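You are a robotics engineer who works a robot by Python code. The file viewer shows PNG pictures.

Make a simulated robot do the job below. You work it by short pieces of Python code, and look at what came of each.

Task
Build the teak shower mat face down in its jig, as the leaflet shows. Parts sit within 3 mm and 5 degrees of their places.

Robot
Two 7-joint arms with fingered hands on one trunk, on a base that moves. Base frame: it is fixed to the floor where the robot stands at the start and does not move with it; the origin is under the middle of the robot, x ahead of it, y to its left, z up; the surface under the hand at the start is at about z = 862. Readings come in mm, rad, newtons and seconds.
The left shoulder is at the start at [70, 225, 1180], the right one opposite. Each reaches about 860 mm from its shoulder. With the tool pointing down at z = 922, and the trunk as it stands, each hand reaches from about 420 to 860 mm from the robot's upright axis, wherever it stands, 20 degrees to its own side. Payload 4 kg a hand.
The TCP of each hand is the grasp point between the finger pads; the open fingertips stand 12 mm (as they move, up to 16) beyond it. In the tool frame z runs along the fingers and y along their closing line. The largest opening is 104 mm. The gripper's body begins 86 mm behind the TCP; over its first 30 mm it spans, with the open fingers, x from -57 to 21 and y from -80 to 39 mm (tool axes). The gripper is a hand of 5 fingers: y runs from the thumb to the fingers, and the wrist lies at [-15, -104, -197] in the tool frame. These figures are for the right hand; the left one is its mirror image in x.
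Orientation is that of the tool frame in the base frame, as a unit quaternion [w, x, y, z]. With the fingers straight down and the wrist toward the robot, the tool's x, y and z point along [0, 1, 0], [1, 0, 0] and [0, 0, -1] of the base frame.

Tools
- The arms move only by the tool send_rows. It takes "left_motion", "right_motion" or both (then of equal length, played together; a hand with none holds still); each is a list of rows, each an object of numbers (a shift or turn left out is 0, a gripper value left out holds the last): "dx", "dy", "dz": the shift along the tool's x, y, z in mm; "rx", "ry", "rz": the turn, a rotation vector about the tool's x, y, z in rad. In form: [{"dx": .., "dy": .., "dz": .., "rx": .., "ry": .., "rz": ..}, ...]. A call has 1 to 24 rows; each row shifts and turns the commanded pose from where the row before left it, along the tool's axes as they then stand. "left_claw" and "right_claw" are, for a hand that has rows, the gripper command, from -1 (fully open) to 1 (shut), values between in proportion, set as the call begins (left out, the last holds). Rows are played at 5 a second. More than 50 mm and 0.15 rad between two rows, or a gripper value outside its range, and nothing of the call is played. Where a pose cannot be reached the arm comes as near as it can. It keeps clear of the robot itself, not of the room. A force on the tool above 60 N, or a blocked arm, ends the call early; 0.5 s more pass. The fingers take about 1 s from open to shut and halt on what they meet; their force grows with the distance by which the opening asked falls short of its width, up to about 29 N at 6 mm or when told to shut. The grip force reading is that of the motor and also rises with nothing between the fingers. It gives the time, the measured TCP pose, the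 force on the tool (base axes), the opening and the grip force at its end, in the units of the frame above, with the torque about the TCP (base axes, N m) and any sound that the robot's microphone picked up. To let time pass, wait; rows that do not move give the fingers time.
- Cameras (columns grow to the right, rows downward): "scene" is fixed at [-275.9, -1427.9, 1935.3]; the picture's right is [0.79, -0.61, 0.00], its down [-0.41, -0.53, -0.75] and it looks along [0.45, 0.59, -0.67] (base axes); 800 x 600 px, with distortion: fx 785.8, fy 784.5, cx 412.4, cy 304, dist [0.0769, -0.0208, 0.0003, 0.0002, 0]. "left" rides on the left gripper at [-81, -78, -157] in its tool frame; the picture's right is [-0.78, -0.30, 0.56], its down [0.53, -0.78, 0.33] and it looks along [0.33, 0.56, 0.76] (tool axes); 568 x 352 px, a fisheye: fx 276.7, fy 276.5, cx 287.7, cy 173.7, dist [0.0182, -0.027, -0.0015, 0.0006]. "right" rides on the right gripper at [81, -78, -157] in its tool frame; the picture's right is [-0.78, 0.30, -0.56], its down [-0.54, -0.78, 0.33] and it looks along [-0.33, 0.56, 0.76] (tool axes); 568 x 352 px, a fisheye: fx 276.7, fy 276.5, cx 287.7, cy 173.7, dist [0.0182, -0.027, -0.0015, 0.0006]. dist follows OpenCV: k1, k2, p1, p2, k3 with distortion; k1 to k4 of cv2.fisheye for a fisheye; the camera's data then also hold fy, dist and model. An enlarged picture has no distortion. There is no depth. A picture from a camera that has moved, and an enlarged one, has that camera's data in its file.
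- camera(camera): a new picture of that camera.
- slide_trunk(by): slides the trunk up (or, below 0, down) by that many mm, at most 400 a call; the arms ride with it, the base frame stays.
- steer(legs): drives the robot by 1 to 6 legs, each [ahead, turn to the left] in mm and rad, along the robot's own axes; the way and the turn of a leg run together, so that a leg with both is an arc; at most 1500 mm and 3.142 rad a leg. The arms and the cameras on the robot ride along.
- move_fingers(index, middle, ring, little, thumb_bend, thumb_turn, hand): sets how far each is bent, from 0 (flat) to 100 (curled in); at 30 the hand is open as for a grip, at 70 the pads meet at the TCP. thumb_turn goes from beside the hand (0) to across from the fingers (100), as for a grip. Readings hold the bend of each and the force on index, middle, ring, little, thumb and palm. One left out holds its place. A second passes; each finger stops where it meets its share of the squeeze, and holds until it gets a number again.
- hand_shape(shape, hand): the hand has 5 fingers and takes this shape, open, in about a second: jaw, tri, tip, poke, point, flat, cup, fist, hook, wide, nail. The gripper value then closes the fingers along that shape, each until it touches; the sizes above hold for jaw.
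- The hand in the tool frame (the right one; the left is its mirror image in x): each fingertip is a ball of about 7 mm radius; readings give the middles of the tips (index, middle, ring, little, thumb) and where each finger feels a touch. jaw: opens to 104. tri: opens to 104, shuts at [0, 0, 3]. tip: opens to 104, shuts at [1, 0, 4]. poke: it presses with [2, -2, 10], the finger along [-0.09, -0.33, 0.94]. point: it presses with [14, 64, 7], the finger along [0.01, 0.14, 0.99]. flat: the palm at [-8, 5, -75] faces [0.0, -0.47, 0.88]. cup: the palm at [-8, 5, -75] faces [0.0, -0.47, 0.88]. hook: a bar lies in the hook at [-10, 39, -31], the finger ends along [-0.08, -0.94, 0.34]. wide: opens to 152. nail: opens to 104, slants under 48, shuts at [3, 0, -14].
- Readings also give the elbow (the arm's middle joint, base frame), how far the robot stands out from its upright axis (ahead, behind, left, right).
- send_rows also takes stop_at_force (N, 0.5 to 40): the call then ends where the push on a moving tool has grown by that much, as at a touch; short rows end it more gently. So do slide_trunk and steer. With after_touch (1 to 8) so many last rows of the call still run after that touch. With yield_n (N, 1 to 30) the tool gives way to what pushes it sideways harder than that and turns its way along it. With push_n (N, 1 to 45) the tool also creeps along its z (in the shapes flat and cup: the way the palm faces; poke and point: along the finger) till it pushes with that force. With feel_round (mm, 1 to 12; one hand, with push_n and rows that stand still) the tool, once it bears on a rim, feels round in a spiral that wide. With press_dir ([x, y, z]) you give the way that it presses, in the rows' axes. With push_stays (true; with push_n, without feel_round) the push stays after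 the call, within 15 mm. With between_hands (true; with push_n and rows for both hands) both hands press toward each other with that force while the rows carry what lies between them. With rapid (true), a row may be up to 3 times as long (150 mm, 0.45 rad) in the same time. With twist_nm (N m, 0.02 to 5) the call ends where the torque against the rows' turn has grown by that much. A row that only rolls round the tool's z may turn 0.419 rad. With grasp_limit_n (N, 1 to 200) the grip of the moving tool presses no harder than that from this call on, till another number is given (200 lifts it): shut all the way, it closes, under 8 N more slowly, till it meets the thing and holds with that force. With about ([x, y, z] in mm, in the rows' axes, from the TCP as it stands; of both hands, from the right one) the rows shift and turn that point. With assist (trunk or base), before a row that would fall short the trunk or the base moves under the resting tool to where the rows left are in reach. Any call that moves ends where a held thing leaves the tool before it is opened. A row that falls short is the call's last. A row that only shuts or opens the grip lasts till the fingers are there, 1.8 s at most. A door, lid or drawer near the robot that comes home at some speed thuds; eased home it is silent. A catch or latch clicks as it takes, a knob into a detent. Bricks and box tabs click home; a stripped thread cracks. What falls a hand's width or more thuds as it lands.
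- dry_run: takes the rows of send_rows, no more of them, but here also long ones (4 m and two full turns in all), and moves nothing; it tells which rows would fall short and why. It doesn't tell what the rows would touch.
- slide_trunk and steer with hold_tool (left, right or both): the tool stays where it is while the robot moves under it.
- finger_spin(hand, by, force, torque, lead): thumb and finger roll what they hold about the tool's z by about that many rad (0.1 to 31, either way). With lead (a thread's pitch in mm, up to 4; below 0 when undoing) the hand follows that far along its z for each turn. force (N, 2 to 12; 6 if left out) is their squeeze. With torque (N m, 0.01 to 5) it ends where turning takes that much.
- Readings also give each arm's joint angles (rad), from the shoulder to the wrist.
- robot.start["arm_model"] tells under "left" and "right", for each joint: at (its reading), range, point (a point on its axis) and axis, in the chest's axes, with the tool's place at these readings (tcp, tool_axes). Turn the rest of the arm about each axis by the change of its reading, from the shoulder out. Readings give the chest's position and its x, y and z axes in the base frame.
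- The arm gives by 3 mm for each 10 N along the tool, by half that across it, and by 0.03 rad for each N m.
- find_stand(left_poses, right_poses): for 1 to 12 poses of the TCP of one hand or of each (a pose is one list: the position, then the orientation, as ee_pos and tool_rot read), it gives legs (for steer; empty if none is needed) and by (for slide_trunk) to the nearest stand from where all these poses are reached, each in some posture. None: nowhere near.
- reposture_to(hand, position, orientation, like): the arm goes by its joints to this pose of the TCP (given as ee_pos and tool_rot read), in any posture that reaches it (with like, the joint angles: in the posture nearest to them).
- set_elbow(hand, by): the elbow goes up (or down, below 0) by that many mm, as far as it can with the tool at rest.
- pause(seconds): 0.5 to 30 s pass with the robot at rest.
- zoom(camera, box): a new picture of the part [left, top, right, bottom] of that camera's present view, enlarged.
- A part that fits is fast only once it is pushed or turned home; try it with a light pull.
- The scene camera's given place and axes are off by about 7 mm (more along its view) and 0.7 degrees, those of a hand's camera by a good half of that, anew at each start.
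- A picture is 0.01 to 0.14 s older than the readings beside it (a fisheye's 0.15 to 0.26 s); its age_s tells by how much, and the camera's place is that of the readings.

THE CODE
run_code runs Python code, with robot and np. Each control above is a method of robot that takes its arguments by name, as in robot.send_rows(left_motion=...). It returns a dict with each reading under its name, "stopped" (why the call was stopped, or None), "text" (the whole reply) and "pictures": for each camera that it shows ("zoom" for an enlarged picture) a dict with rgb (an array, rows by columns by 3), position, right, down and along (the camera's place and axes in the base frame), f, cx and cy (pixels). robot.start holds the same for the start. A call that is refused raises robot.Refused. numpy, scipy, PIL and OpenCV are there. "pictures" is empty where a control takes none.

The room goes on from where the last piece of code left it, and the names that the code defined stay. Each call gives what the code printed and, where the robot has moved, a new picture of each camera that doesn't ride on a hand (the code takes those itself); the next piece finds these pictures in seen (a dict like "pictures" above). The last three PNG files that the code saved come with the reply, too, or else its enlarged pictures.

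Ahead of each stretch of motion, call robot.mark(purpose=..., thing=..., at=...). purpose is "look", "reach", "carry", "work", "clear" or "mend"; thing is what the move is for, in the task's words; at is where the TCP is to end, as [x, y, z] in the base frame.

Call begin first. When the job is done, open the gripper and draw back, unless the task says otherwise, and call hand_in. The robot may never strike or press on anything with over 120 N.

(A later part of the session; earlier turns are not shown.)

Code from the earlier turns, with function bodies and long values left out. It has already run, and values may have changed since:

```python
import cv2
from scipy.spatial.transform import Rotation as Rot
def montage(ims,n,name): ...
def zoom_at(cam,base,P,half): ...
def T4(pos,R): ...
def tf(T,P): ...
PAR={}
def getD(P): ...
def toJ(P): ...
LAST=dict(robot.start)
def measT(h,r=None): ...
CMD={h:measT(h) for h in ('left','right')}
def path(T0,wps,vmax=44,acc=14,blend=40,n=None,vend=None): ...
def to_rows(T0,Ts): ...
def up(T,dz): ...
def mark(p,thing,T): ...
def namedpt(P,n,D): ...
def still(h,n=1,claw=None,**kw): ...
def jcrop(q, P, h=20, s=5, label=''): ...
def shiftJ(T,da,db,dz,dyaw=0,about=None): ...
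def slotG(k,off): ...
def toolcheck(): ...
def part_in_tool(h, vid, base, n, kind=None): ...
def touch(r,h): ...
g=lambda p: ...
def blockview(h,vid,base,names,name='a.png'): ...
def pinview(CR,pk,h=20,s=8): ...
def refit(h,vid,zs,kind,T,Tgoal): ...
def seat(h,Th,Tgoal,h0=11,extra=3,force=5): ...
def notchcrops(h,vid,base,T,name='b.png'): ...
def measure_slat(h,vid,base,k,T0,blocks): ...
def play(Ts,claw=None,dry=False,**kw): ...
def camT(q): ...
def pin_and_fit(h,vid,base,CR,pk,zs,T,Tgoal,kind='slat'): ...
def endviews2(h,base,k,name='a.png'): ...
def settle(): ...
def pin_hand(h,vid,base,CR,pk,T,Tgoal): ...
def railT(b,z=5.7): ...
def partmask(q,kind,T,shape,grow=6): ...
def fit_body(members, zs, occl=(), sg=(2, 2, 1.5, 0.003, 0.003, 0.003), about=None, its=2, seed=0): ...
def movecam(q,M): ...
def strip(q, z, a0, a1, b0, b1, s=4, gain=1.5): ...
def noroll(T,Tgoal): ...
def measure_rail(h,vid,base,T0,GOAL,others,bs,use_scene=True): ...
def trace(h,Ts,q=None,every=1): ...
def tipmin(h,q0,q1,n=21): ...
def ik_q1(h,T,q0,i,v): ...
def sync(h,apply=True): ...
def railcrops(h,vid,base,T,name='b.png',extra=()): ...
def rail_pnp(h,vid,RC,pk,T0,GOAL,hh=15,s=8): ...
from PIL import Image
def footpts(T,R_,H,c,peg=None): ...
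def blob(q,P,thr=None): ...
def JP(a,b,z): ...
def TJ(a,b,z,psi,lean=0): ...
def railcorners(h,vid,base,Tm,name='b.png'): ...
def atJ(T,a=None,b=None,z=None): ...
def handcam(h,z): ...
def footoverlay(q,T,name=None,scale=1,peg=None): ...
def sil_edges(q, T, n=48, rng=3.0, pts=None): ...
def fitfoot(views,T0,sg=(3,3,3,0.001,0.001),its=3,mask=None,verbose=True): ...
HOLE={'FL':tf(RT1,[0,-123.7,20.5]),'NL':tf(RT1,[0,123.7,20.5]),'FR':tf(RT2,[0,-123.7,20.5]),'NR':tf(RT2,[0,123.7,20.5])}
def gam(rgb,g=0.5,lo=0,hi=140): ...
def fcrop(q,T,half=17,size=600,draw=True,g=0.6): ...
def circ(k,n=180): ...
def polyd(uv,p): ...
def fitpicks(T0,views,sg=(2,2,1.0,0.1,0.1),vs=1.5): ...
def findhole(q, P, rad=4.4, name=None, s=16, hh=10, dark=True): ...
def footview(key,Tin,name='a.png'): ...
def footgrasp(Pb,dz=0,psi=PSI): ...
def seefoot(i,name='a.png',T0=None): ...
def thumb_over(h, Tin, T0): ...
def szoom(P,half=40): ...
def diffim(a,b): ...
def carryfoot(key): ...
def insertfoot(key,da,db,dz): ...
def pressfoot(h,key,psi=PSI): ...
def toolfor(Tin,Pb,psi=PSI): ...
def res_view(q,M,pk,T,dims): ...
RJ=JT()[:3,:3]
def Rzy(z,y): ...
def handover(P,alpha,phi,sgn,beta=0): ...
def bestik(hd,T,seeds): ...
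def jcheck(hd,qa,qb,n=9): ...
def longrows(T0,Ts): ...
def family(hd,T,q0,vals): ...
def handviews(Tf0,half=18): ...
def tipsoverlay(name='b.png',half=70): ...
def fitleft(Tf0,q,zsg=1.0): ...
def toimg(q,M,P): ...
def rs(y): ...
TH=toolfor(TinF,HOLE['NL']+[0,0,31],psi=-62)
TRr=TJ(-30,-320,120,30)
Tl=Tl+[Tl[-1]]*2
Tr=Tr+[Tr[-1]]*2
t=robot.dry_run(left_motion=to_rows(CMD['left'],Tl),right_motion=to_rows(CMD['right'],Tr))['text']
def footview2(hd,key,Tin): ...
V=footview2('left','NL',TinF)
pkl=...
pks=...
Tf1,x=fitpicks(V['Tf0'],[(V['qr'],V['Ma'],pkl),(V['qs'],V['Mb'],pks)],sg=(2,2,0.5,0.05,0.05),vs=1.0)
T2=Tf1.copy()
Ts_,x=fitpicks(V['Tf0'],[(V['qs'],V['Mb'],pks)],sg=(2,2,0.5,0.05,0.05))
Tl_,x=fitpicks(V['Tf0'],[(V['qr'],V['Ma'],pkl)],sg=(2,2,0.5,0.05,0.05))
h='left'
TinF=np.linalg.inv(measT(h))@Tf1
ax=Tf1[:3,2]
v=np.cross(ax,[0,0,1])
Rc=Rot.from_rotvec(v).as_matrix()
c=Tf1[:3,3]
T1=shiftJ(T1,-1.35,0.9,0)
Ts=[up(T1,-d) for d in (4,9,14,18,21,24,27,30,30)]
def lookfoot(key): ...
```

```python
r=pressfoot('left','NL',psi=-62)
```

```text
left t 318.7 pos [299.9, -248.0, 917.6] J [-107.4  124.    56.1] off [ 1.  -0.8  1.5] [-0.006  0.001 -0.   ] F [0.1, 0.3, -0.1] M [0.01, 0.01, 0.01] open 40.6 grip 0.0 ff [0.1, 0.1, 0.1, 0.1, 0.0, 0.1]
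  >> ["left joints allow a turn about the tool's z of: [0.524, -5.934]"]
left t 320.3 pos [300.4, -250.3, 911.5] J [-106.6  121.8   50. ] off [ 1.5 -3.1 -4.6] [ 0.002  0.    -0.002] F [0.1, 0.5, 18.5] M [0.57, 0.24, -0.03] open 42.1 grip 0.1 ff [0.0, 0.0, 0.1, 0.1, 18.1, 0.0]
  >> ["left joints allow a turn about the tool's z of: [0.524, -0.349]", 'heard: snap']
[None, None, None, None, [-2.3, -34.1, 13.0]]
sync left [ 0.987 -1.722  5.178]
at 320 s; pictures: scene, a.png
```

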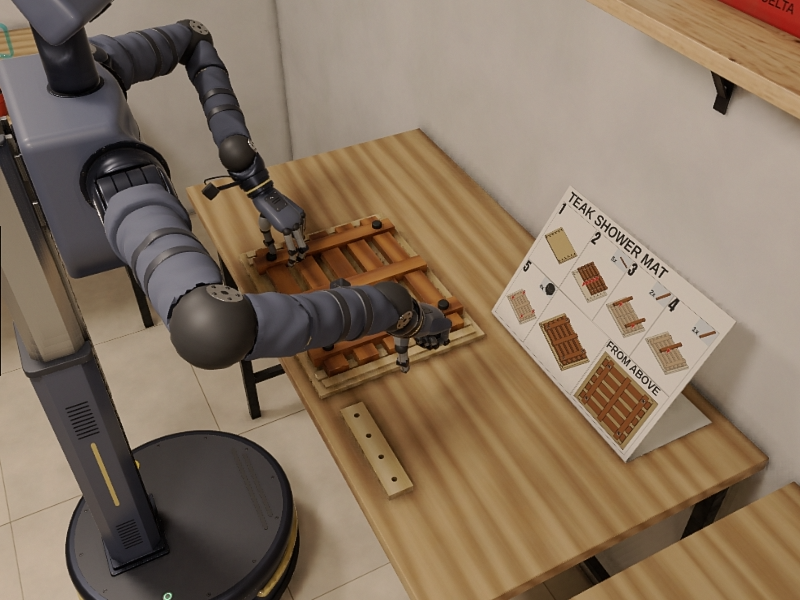

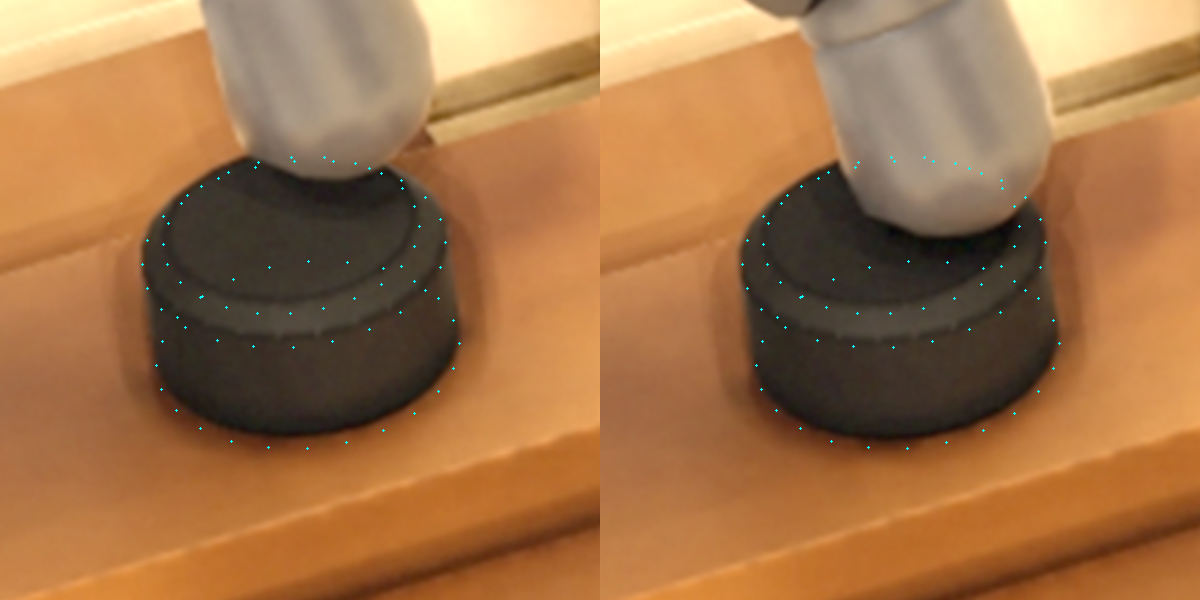

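```python
T0=CMD['left']
Tend=TJ(-40,330,170,-45)
Tl=path(T0,[atJ(T0,z=120),Tend],vmax=40,blend=45); Tl=Tl+[Tl[-1]]*2
trace('left',Tl,every=4)
t=robot.dry_run(left_motion=to_rows(CMD['left'],Tl))['text']; print(t[:300]); assert t.startswith('every row')
mark('clear','foot',Tend)
r=play({'left':Tl[:3],'right':[CMD['right']]*3},{'right':-1}) if False else None
r=play({'left':Tl,'right':[CMD['right']]*len(Tl)},{'right':-1})
bl=robot.camera(camera='left')['pictures']['left']; br=robot.camera(camera='right')['pictures']['right']
Image.fromarray(np.r_[bl['rgb'],br['rgb']]).resize((1136,1408)).save('a.png')
```

```text
[ 1.32  0.75 -2.    2.28 -2.62  0.76 -2.28] 0.0 [-134.  514.  354.]
[ 1.6   0.97 -2.    2.42 -2.3   0.75 -2.43] 0.0 [-176.  565.  420.]
[ 1.78  1.4  -2.03  2.32 -1.83  0.72 -2.96] 0.0 [-302.  625.  429.]
[ 2.27  1.38 -2.55  2.3  -1.77  0.64 -2.98] 3.9 [-310.  625.  457.]
every row is in reach
left fingertips at the last pose, as now bent (base frame): [[409.0, -84.0, 1027.0], [423.0, -73.0, 1027.0], [416.0, -34.0, 1086.0], [424.0, -27.0, 1092.0], [383.0, -30.0, 1027.0]]
left t 323.2 pos [399.4, -56.8, 1030.1] J [-40.8 328.9 168.6] off [-0.9 -0.9 -1.4] [-0.008 -0.002  0.006] F [0.0, 0.2, 0.2] M [0.01, 0.02, 0.0] open 40.7 grip 0.1 ff [0.0, 0.0, 0.0, 0.0, 0.0, 0.0]
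right t 323.2 pos [303.1, -698.2, 982.5] J [ -30.2 -319.6  121. ] off [-0.1  0.5  1. ] [-0.005  0.003  0.004] F [-0.2, 0.3, 0.4] M [0.0, -0.03, 0.02] open 95.4 grip 0.0 ff [0.0, 0.0, 0.1, 0.0, 0.1, 0.0]
  >> ["left joints allow a turn about the tool's z of: [0.0, -6.109]", "right joints allow a turn about the tool's z of: [0.0, -2.967]"]
at 323 s; pictures: scene, a.png
```

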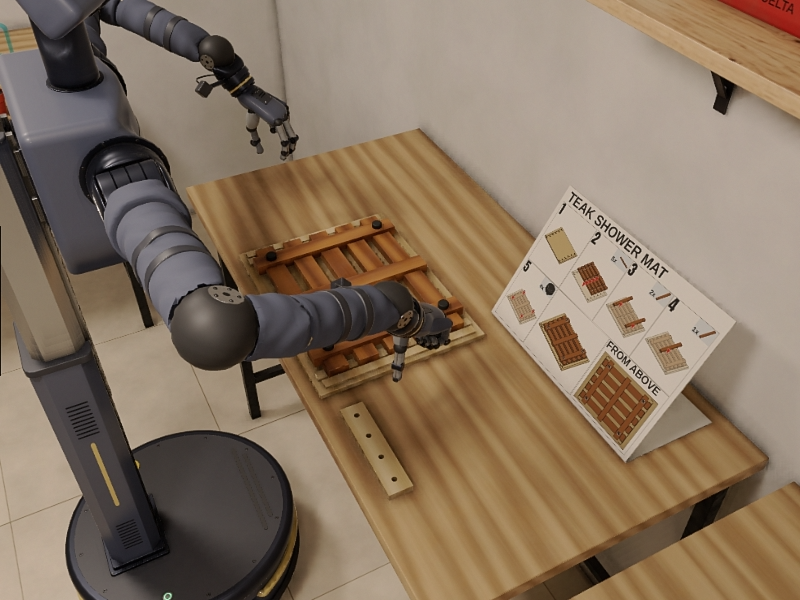

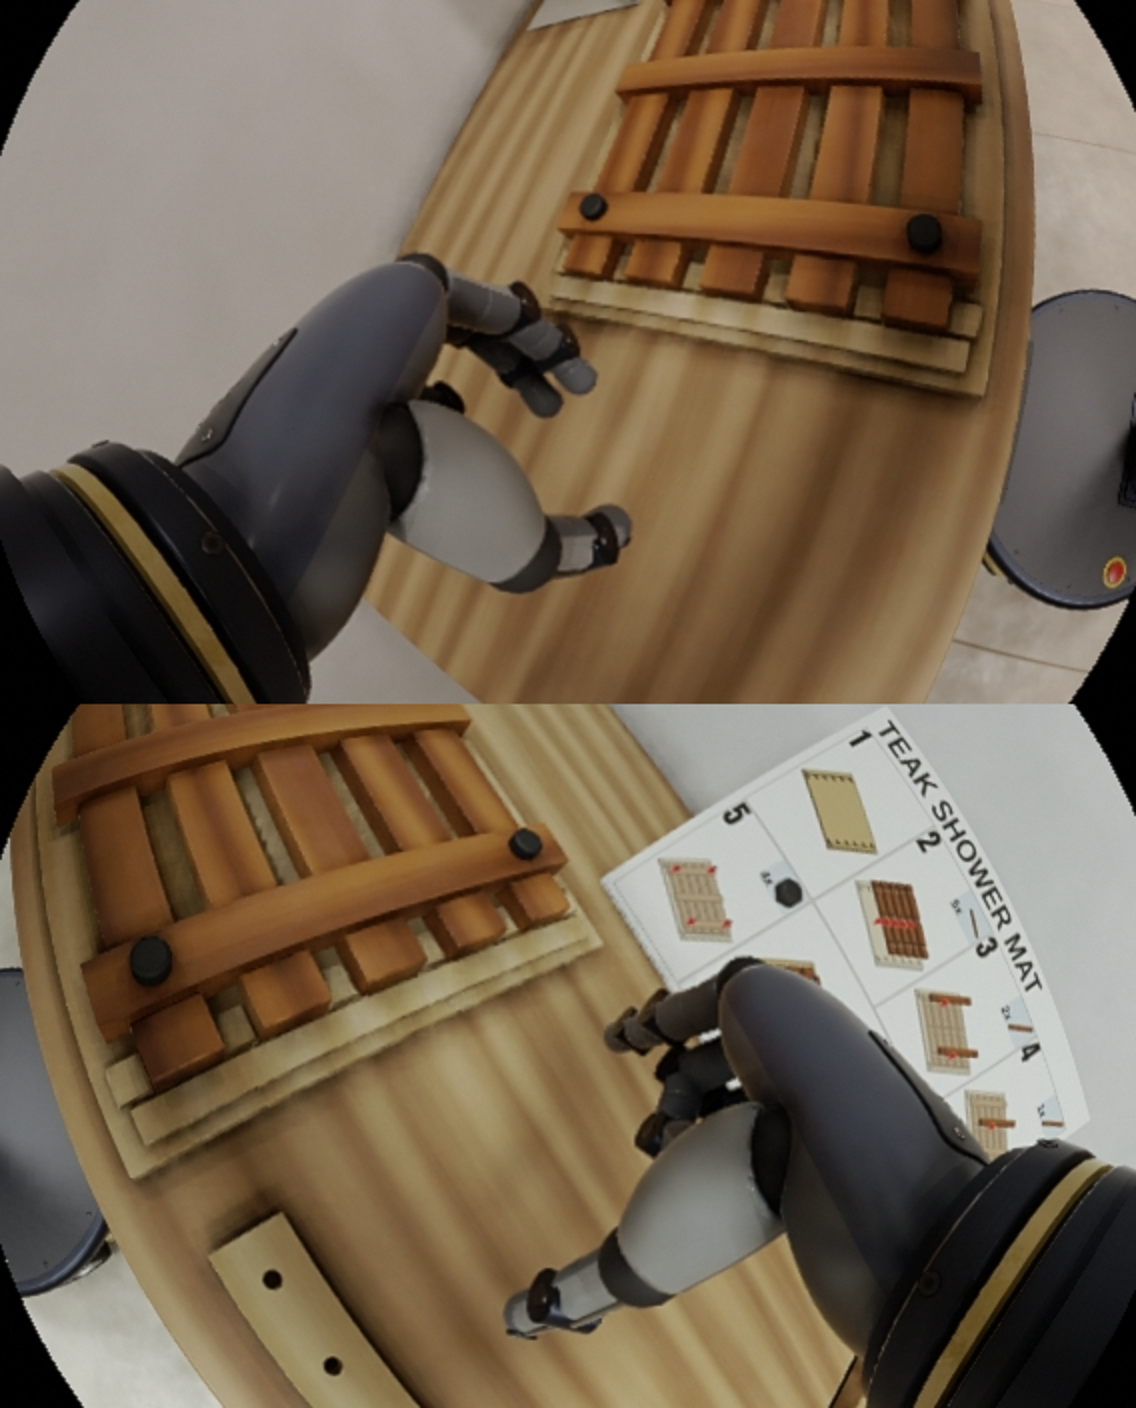

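```python
cams={'left':bl,'right':br}
def hz(hd,P,half=30): return handcam(hd,zoom_at(hd,handcam(hd,cams[hd]),P,half))
ims=[]
for key,hd,(a,b) in (('FL','left',(123.7,150)),('NL','left',(-123.7,150)),('FR','right',(123.7,-150)),('NR','right',(-123.7,-150))):
    T0=T4(JP(a,b,26.3),np.eye(3)); q=hz(hd,T0[:3,3]); T=fitfoot([q],T0,sg=(3,3,0.01,0.001,0.001),verbose=False); s='%s hand cam %s'%(key,np.round(toJ(T[:3,3])-[a,b,26.3],1))
    ims.append(cv2.resize(fcrop(q,T,22)[0],(300,300)))
    if key!='NR': qs=szoom(T0[:3,3],30); Ts_=fitfoot([qs],T0,sg=(3,3,0.01,0.001,0.001),verbose=False); s+=' scene %s'%np.round(toJ(Ts_[:3,3])-[a,b,26.3],1)
    print(s)
montage(ims,4,'a.png')
# top corners of the rails (crop centres = nominal places)
ims=[]
for hd,b,sb in (('left',150,1),('left',0,1),('right',0,-1),('right',-150,-1)):
    for a in (159.3,-159.3):
        P=JP(a,b+sb*18,26.3); ims.append(jcrop(hz(hd,P),P,12,8,'%s a%+d b%+d'%(hd[0],a,b+sb*18)))
montage(ims,4,'b.png')
ims=[]
for hd,sb in (('left',1),('right',-1)):
    for k in (2,1,0,-1,-2):
        P=JP(k*61.9,sb*199.3,19); ims.append(jcrop(hz(hd,P,36),P,25,4,'%s slat %d'%(hd[0],k)))
montage(ims,5,'c.png')
```

```text
FL hand cam [-2.4  1.7 -0. ] scene [ 0.3  1.6 -0. ]
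NL hand cam [-2.2  1.2  0. ] scene [-0.4  1.5 -0. ]
FR hand cam [1.3 3.  0. ] scene [ 0.9  1.6 -0. ]
NR hand cam [-1.   2.4  0. ]
at 330 s; pictures: a.png, b.png, c.png
```

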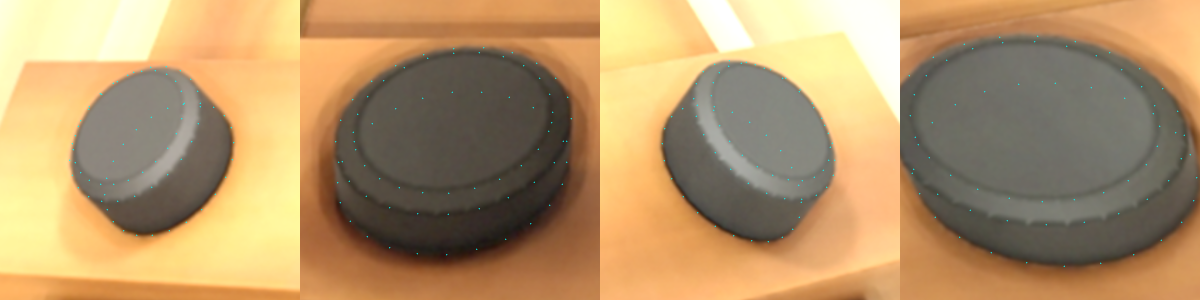

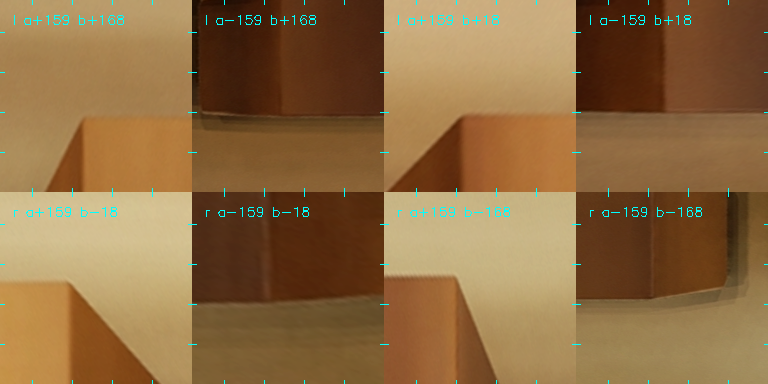

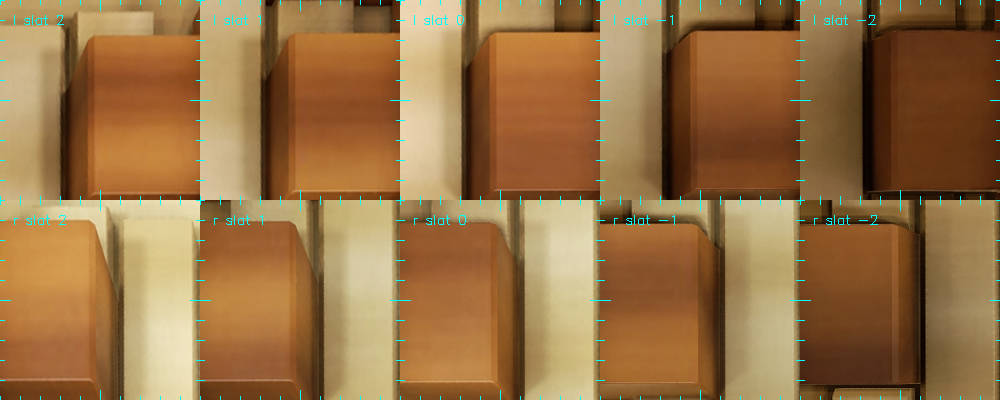

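```python
ims=[]
for hd,names in (('left',['JL0','JL2','JL3','JL5']),('right',['JR0','JR2','JR3','JR5'])):
    for n in names:
        try: P=namedpt(PAR,n,getD(PAR))
        except Exception as e: print(n,e); continue
        ims.append(jcrop(hz(hd,P,36),P,20,6,'%s %s'%(hd[0],n)))
montage(ims,4,'a.png')
ims=[]
for n in ('JR0','JR1','JR5','JL5'):
    P=namedpt(PAR,n,getD(PAR)); ims.append(jcrop(szoom(P,30),P,20,6,'s '+n))
montage(ims,4,'b.png')
Image.fromarray(robot.zoom(camera='scene',box=[220,190,520,415])['pictures']['zoom']['rgb']).save('c.png')
```

```text
at 333 s; pictures: a.png, b.png, c.png
```

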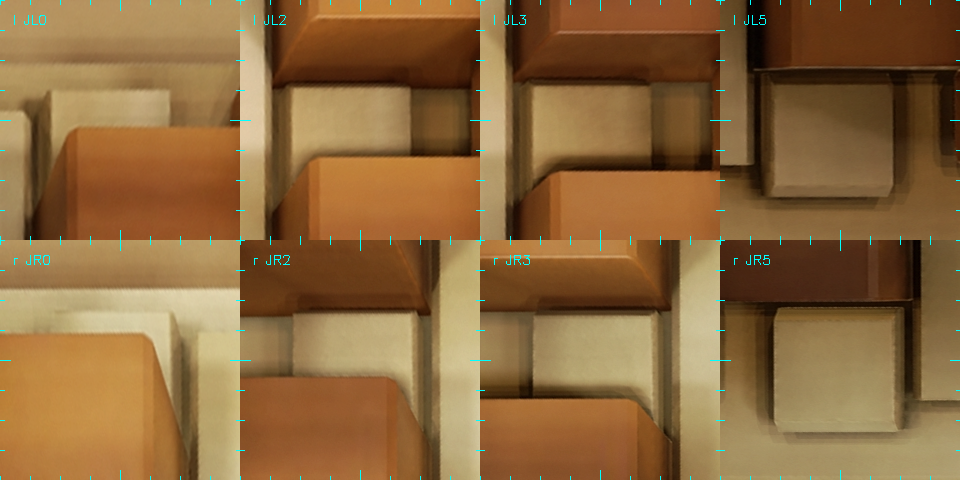

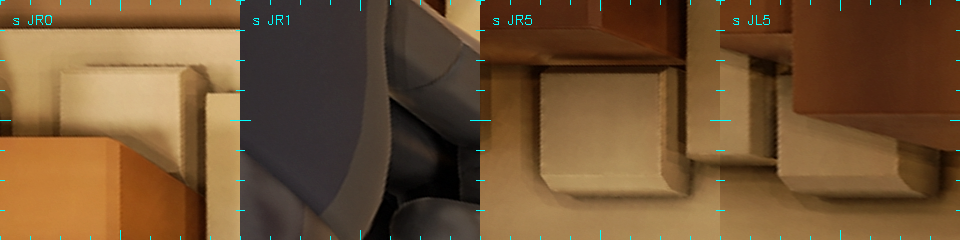

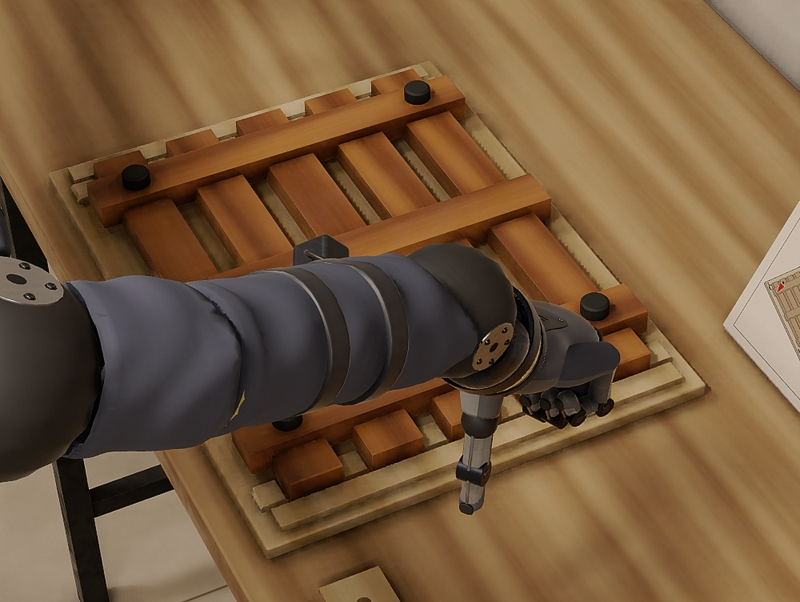

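```python
mark('clear','shower mat',CMD['left'])
r=still('left',1,claw=-1)
print(LAST['left_opening'],LAST['right_opening'],LAST['left_contact_force'],LAST['right_contact_force'])
```

```text
left t 338.8 pos [399.6, -57.1, 1030.2] J [-40.5 328.7 168.7] off [-0.7 -1.2 -1.3] [-0.008 -0.002  0.006] F [1.0, -0.2, 0.0] M [0.02, -0.01, 0.0] open 96.0 grip 0.0 ff [0.0, 0.0, 0.0, 0.0, 0.0, 0.0]
  >> ["left joints allow a turn about the tool's z of: [0.0, -6.109]"]
96.0 95.5 [1.0, -0.2, 0.0] [0.2, -0.6, 0.2]
at 339 s; pictures: scene
```

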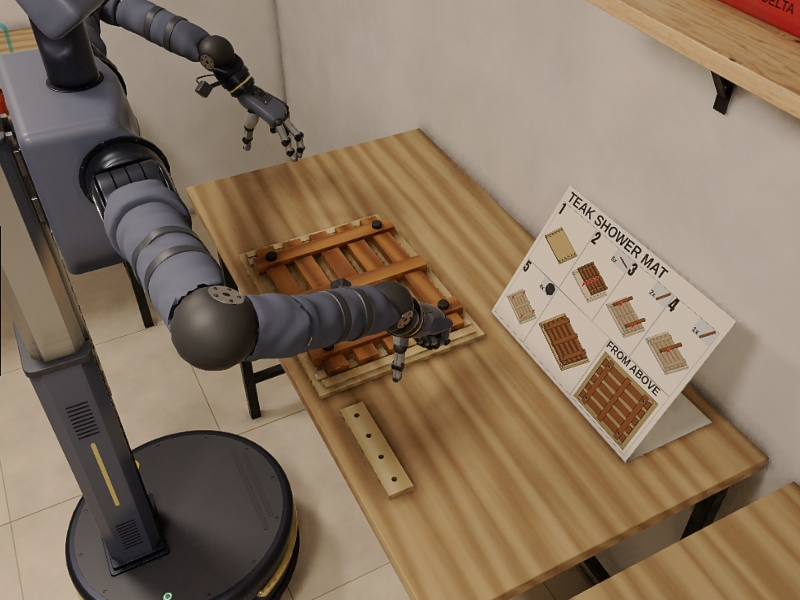

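Request:
hand_in()

```text
Handed in.
```

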